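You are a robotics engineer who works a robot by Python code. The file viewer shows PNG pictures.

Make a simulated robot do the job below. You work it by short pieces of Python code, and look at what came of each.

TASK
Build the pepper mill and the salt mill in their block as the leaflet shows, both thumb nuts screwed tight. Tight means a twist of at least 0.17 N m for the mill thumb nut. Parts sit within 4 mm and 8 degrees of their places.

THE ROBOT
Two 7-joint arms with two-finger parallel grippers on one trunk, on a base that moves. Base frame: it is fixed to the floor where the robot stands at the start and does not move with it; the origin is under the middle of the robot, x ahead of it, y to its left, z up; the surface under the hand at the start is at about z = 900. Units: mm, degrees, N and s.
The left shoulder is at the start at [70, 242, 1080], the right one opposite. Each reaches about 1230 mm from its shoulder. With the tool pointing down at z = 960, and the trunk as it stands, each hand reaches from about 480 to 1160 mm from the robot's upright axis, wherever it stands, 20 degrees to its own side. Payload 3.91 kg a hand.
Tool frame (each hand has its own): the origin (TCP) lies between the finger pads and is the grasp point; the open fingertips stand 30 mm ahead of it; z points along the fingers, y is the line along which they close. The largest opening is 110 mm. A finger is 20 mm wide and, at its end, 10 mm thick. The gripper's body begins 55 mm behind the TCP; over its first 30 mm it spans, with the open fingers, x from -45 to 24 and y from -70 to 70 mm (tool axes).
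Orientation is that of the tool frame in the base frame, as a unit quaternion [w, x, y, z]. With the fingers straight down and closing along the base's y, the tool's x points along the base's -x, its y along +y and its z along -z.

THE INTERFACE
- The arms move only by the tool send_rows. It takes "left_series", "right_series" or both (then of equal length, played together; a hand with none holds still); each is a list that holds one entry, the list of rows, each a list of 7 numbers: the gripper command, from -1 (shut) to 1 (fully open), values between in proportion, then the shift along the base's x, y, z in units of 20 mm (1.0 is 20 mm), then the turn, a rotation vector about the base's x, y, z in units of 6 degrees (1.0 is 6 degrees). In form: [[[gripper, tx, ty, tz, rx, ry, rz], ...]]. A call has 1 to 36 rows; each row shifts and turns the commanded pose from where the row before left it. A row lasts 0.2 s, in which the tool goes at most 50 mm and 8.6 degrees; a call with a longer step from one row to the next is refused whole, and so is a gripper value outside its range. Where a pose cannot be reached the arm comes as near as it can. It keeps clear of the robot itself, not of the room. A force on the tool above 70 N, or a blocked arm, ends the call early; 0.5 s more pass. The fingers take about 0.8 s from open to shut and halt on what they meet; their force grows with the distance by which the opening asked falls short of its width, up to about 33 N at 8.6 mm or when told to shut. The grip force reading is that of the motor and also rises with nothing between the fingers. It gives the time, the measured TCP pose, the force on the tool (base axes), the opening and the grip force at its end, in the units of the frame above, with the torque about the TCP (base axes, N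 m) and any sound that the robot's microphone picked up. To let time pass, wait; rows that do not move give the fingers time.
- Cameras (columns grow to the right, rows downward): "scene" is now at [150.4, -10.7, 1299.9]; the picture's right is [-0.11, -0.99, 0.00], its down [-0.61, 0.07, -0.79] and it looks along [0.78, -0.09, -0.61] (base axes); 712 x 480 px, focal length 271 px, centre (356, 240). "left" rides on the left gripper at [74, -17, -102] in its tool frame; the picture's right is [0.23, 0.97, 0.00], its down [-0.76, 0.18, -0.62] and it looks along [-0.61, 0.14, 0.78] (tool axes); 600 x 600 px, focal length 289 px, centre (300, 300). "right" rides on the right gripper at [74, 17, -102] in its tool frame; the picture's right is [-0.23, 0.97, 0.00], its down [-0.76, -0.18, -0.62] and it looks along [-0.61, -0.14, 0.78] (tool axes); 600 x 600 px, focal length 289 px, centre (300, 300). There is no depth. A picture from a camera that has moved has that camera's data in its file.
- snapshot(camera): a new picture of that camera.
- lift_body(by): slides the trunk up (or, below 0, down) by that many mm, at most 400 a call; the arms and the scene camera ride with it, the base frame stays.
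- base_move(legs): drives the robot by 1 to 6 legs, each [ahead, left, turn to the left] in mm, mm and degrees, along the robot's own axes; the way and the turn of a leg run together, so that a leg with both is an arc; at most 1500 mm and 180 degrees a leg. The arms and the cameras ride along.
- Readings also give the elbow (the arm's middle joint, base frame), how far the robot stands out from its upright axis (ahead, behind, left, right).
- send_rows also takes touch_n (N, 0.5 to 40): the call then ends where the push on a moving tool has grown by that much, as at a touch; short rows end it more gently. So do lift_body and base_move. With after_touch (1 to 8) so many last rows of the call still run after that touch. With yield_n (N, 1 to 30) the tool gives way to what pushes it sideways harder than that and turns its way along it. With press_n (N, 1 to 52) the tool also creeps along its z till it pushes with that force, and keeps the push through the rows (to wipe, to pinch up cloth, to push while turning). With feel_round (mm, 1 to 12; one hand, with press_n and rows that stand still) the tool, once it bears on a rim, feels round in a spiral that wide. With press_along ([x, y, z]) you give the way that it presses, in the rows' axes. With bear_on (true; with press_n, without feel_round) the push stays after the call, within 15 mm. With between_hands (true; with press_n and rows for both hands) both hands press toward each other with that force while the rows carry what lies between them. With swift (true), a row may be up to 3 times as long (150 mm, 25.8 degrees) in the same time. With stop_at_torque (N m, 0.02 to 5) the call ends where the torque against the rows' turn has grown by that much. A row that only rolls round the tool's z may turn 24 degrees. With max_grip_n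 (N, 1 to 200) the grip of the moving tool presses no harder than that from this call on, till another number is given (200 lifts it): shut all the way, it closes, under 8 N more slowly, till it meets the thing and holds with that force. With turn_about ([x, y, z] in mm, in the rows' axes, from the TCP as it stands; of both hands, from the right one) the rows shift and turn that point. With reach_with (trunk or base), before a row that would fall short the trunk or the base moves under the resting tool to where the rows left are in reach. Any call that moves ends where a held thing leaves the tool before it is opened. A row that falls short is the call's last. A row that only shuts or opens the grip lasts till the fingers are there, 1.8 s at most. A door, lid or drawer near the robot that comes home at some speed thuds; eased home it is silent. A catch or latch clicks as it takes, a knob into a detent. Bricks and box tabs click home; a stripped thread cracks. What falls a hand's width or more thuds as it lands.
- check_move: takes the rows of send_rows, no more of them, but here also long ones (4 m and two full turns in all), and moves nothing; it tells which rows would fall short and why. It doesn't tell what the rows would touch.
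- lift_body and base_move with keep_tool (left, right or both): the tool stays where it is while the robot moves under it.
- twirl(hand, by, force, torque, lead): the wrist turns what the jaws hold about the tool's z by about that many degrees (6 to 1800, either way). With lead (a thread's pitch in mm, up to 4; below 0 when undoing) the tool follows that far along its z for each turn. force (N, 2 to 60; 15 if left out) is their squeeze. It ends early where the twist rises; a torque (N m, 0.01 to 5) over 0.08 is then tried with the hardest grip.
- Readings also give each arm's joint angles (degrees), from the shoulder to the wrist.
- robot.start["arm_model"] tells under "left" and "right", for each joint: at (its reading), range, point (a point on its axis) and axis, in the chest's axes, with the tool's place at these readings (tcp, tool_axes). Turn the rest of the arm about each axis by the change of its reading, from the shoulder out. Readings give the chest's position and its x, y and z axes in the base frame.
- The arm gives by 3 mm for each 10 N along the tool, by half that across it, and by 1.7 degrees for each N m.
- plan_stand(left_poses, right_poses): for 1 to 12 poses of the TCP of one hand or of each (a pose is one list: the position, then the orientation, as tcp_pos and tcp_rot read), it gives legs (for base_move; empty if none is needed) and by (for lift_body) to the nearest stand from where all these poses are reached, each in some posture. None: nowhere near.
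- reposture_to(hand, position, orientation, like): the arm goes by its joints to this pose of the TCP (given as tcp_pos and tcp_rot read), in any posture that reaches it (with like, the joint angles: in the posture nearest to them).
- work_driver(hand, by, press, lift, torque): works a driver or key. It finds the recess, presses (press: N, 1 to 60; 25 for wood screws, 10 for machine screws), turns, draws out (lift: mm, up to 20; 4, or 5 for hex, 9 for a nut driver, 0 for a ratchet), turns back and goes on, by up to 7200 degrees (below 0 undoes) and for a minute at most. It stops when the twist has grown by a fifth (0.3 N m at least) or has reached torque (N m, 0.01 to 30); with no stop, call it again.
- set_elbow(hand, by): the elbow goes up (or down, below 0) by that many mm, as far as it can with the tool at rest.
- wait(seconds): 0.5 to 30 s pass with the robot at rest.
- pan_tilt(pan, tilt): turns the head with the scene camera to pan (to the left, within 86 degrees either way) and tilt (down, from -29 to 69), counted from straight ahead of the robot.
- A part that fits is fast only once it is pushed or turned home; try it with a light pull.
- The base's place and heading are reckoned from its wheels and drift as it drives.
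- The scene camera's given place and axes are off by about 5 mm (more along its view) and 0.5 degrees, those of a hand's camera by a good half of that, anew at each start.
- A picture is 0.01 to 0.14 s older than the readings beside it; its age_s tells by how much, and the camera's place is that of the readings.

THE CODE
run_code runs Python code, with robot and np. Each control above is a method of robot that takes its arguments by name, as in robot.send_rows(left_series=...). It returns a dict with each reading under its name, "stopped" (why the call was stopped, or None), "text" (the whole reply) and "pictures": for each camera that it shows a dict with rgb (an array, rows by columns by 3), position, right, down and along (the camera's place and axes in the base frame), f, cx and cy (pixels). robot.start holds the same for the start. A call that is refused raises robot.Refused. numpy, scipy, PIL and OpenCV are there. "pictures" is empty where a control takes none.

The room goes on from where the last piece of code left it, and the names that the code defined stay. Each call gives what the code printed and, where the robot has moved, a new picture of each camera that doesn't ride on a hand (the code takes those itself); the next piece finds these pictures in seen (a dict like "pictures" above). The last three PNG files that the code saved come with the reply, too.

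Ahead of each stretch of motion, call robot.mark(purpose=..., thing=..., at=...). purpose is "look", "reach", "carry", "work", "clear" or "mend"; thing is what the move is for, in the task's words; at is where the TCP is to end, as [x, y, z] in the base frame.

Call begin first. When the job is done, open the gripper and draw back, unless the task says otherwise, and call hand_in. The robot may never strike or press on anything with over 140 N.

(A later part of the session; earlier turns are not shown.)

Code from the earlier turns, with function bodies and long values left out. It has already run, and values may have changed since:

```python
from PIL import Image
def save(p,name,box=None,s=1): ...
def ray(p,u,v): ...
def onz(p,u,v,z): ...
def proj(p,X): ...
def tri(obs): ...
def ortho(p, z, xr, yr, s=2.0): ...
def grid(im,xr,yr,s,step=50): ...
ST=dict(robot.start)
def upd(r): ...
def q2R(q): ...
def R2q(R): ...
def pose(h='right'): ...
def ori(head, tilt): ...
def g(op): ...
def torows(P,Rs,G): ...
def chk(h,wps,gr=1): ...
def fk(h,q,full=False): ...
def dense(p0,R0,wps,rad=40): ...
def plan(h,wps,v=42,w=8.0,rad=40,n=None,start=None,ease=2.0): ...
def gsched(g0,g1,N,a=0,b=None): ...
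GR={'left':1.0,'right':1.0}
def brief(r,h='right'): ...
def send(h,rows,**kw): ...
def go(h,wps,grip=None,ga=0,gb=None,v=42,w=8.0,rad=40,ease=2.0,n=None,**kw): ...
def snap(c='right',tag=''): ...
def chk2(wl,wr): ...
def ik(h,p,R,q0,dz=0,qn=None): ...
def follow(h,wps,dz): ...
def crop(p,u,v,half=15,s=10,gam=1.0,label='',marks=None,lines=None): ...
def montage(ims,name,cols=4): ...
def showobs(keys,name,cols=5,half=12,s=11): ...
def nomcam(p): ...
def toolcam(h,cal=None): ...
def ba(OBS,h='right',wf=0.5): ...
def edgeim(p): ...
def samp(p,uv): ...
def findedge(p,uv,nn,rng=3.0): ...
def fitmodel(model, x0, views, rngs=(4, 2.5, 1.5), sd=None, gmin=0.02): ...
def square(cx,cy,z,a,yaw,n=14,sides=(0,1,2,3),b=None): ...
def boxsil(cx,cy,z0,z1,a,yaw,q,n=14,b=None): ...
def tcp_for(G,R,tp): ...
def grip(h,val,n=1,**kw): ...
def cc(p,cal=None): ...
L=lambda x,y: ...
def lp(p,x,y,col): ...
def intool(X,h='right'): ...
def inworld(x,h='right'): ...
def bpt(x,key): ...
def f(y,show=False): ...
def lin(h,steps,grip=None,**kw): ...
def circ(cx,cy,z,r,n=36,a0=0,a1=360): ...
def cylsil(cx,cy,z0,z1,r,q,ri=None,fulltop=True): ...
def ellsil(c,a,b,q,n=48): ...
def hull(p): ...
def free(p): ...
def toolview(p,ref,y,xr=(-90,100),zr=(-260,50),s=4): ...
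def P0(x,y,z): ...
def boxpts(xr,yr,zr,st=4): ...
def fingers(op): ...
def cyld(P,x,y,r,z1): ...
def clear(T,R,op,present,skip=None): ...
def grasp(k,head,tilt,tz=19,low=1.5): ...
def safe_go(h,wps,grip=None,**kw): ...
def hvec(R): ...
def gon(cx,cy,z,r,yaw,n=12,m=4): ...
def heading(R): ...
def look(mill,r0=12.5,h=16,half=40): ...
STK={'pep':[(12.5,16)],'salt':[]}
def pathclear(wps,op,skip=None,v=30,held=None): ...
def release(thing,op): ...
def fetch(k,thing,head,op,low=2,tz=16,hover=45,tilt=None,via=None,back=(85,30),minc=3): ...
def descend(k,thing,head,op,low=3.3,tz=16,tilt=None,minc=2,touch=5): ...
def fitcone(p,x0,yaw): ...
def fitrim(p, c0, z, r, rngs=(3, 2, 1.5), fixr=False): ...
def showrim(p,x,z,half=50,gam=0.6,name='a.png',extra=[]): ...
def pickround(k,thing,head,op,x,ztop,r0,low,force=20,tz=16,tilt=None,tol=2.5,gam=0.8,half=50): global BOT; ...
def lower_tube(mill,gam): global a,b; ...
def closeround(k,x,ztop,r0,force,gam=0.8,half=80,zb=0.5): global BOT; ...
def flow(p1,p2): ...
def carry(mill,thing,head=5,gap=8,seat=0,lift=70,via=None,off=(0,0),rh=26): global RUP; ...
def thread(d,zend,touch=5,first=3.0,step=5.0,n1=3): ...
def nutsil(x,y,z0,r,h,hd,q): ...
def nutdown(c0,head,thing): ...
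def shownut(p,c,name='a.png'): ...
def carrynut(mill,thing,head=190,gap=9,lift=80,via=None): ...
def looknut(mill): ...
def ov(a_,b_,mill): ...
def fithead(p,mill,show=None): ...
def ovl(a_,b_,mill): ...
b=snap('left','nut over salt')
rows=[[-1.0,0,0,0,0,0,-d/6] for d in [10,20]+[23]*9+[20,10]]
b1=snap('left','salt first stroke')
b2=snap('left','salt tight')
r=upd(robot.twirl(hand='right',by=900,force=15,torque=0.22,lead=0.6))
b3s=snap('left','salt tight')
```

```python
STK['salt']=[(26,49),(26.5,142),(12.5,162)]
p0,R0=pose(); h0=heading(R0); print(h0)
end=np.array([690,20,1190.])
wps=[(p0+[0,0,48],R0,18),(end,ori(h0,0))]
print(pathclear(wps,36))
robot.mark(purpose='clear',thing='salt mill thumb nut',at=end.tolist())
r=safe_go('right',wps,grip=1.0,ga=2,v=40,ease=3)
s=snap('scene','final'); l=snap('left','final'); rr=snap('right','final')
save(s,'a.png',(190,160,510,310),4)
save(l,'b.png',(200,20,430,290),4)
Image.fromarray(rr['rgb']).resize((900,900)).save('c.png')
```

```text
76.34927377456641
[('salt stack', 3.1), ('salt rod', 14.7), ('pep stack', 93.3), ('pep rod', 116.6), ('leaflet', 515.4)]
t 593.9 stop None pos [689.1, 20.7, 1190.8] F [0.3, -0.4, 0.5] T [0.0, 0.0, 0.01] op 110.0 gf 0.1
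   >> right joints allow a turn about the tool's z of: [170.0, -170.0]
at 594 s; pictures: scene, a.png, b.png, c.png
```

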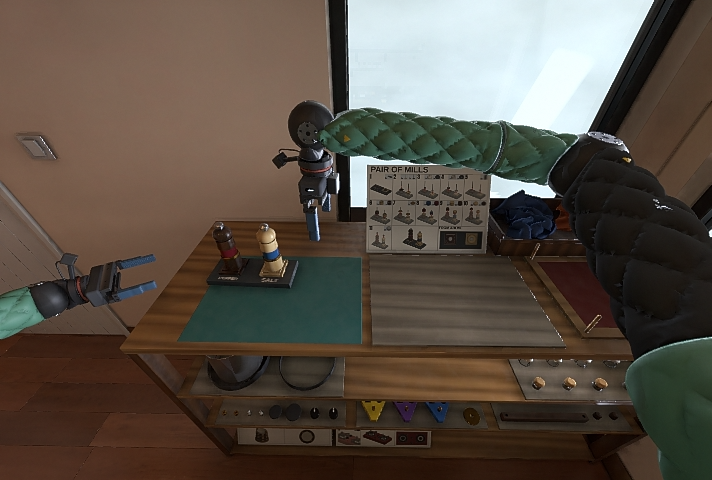

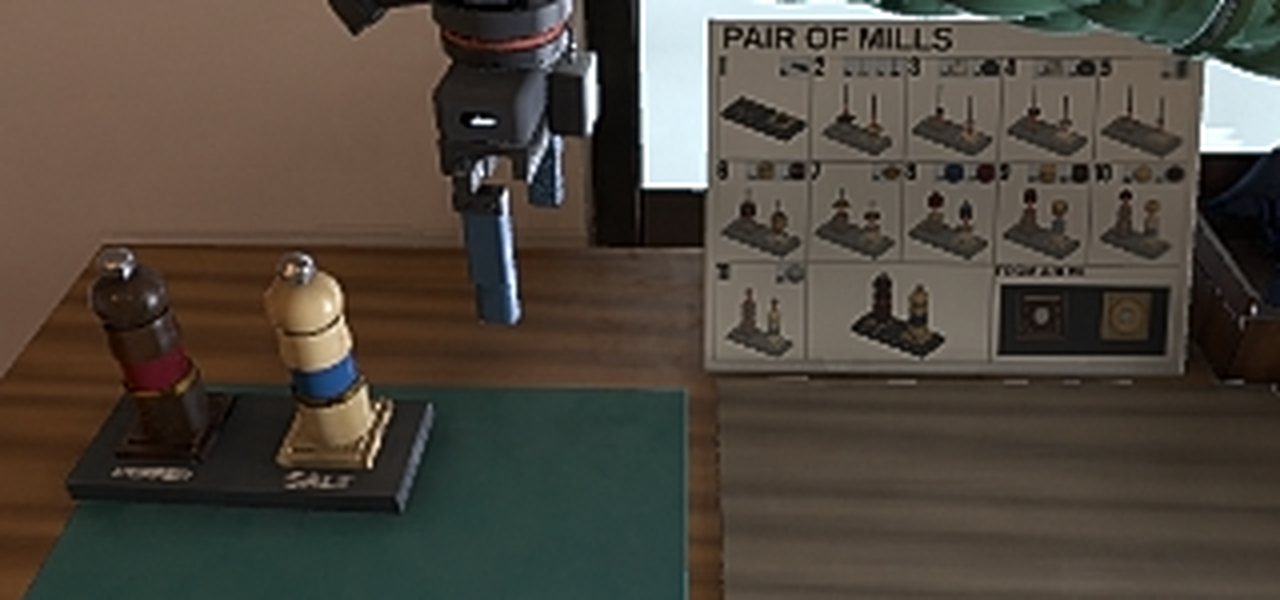

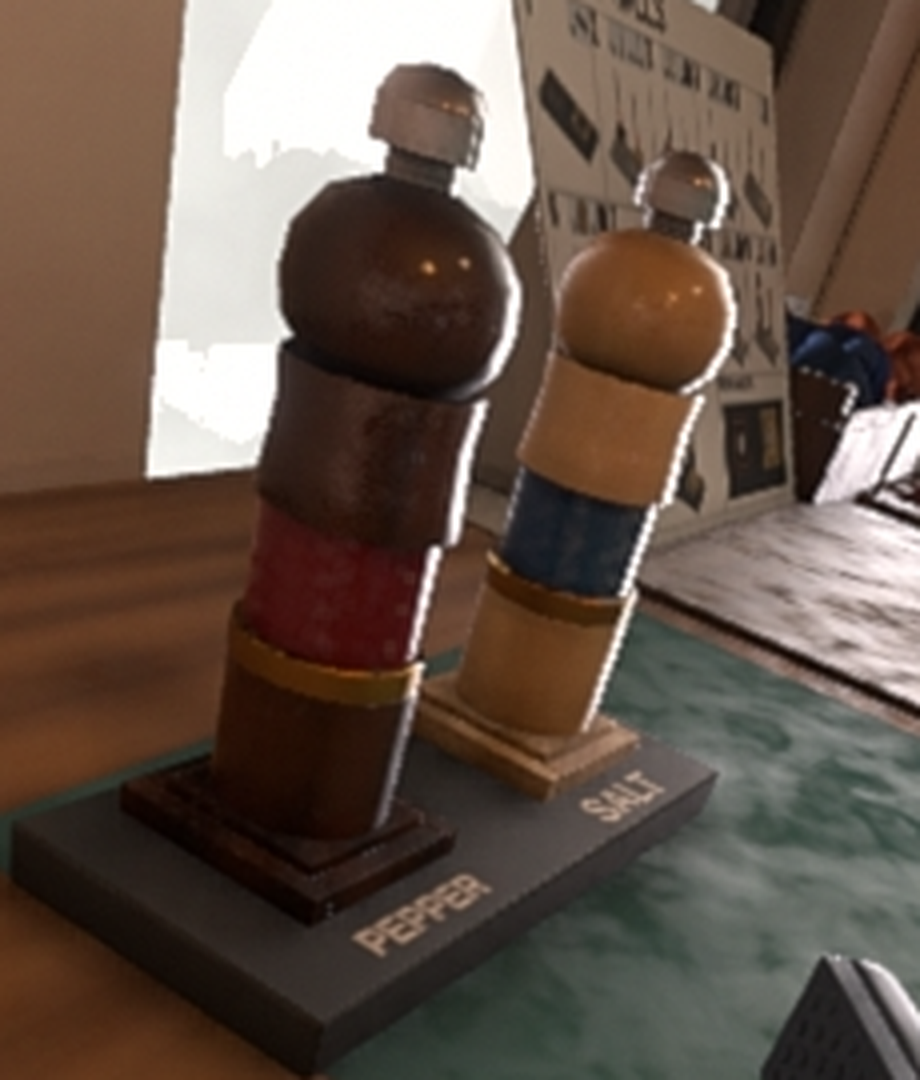

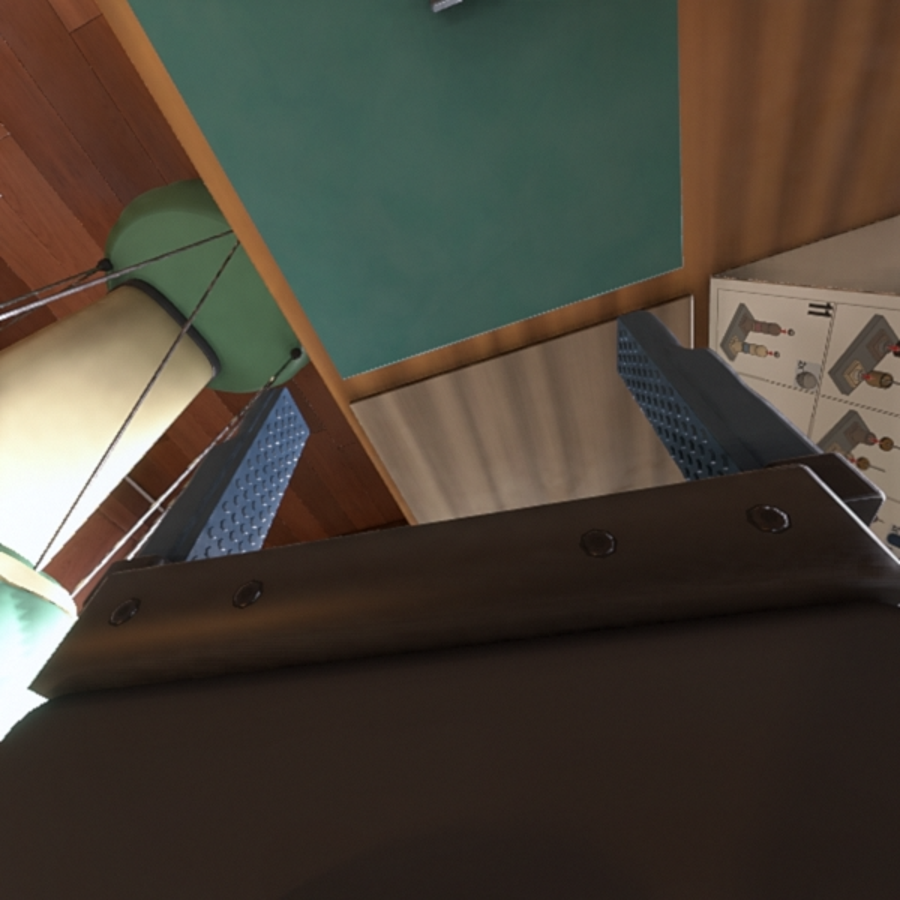

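Request:
hand_in()

```text
Handed in.
```

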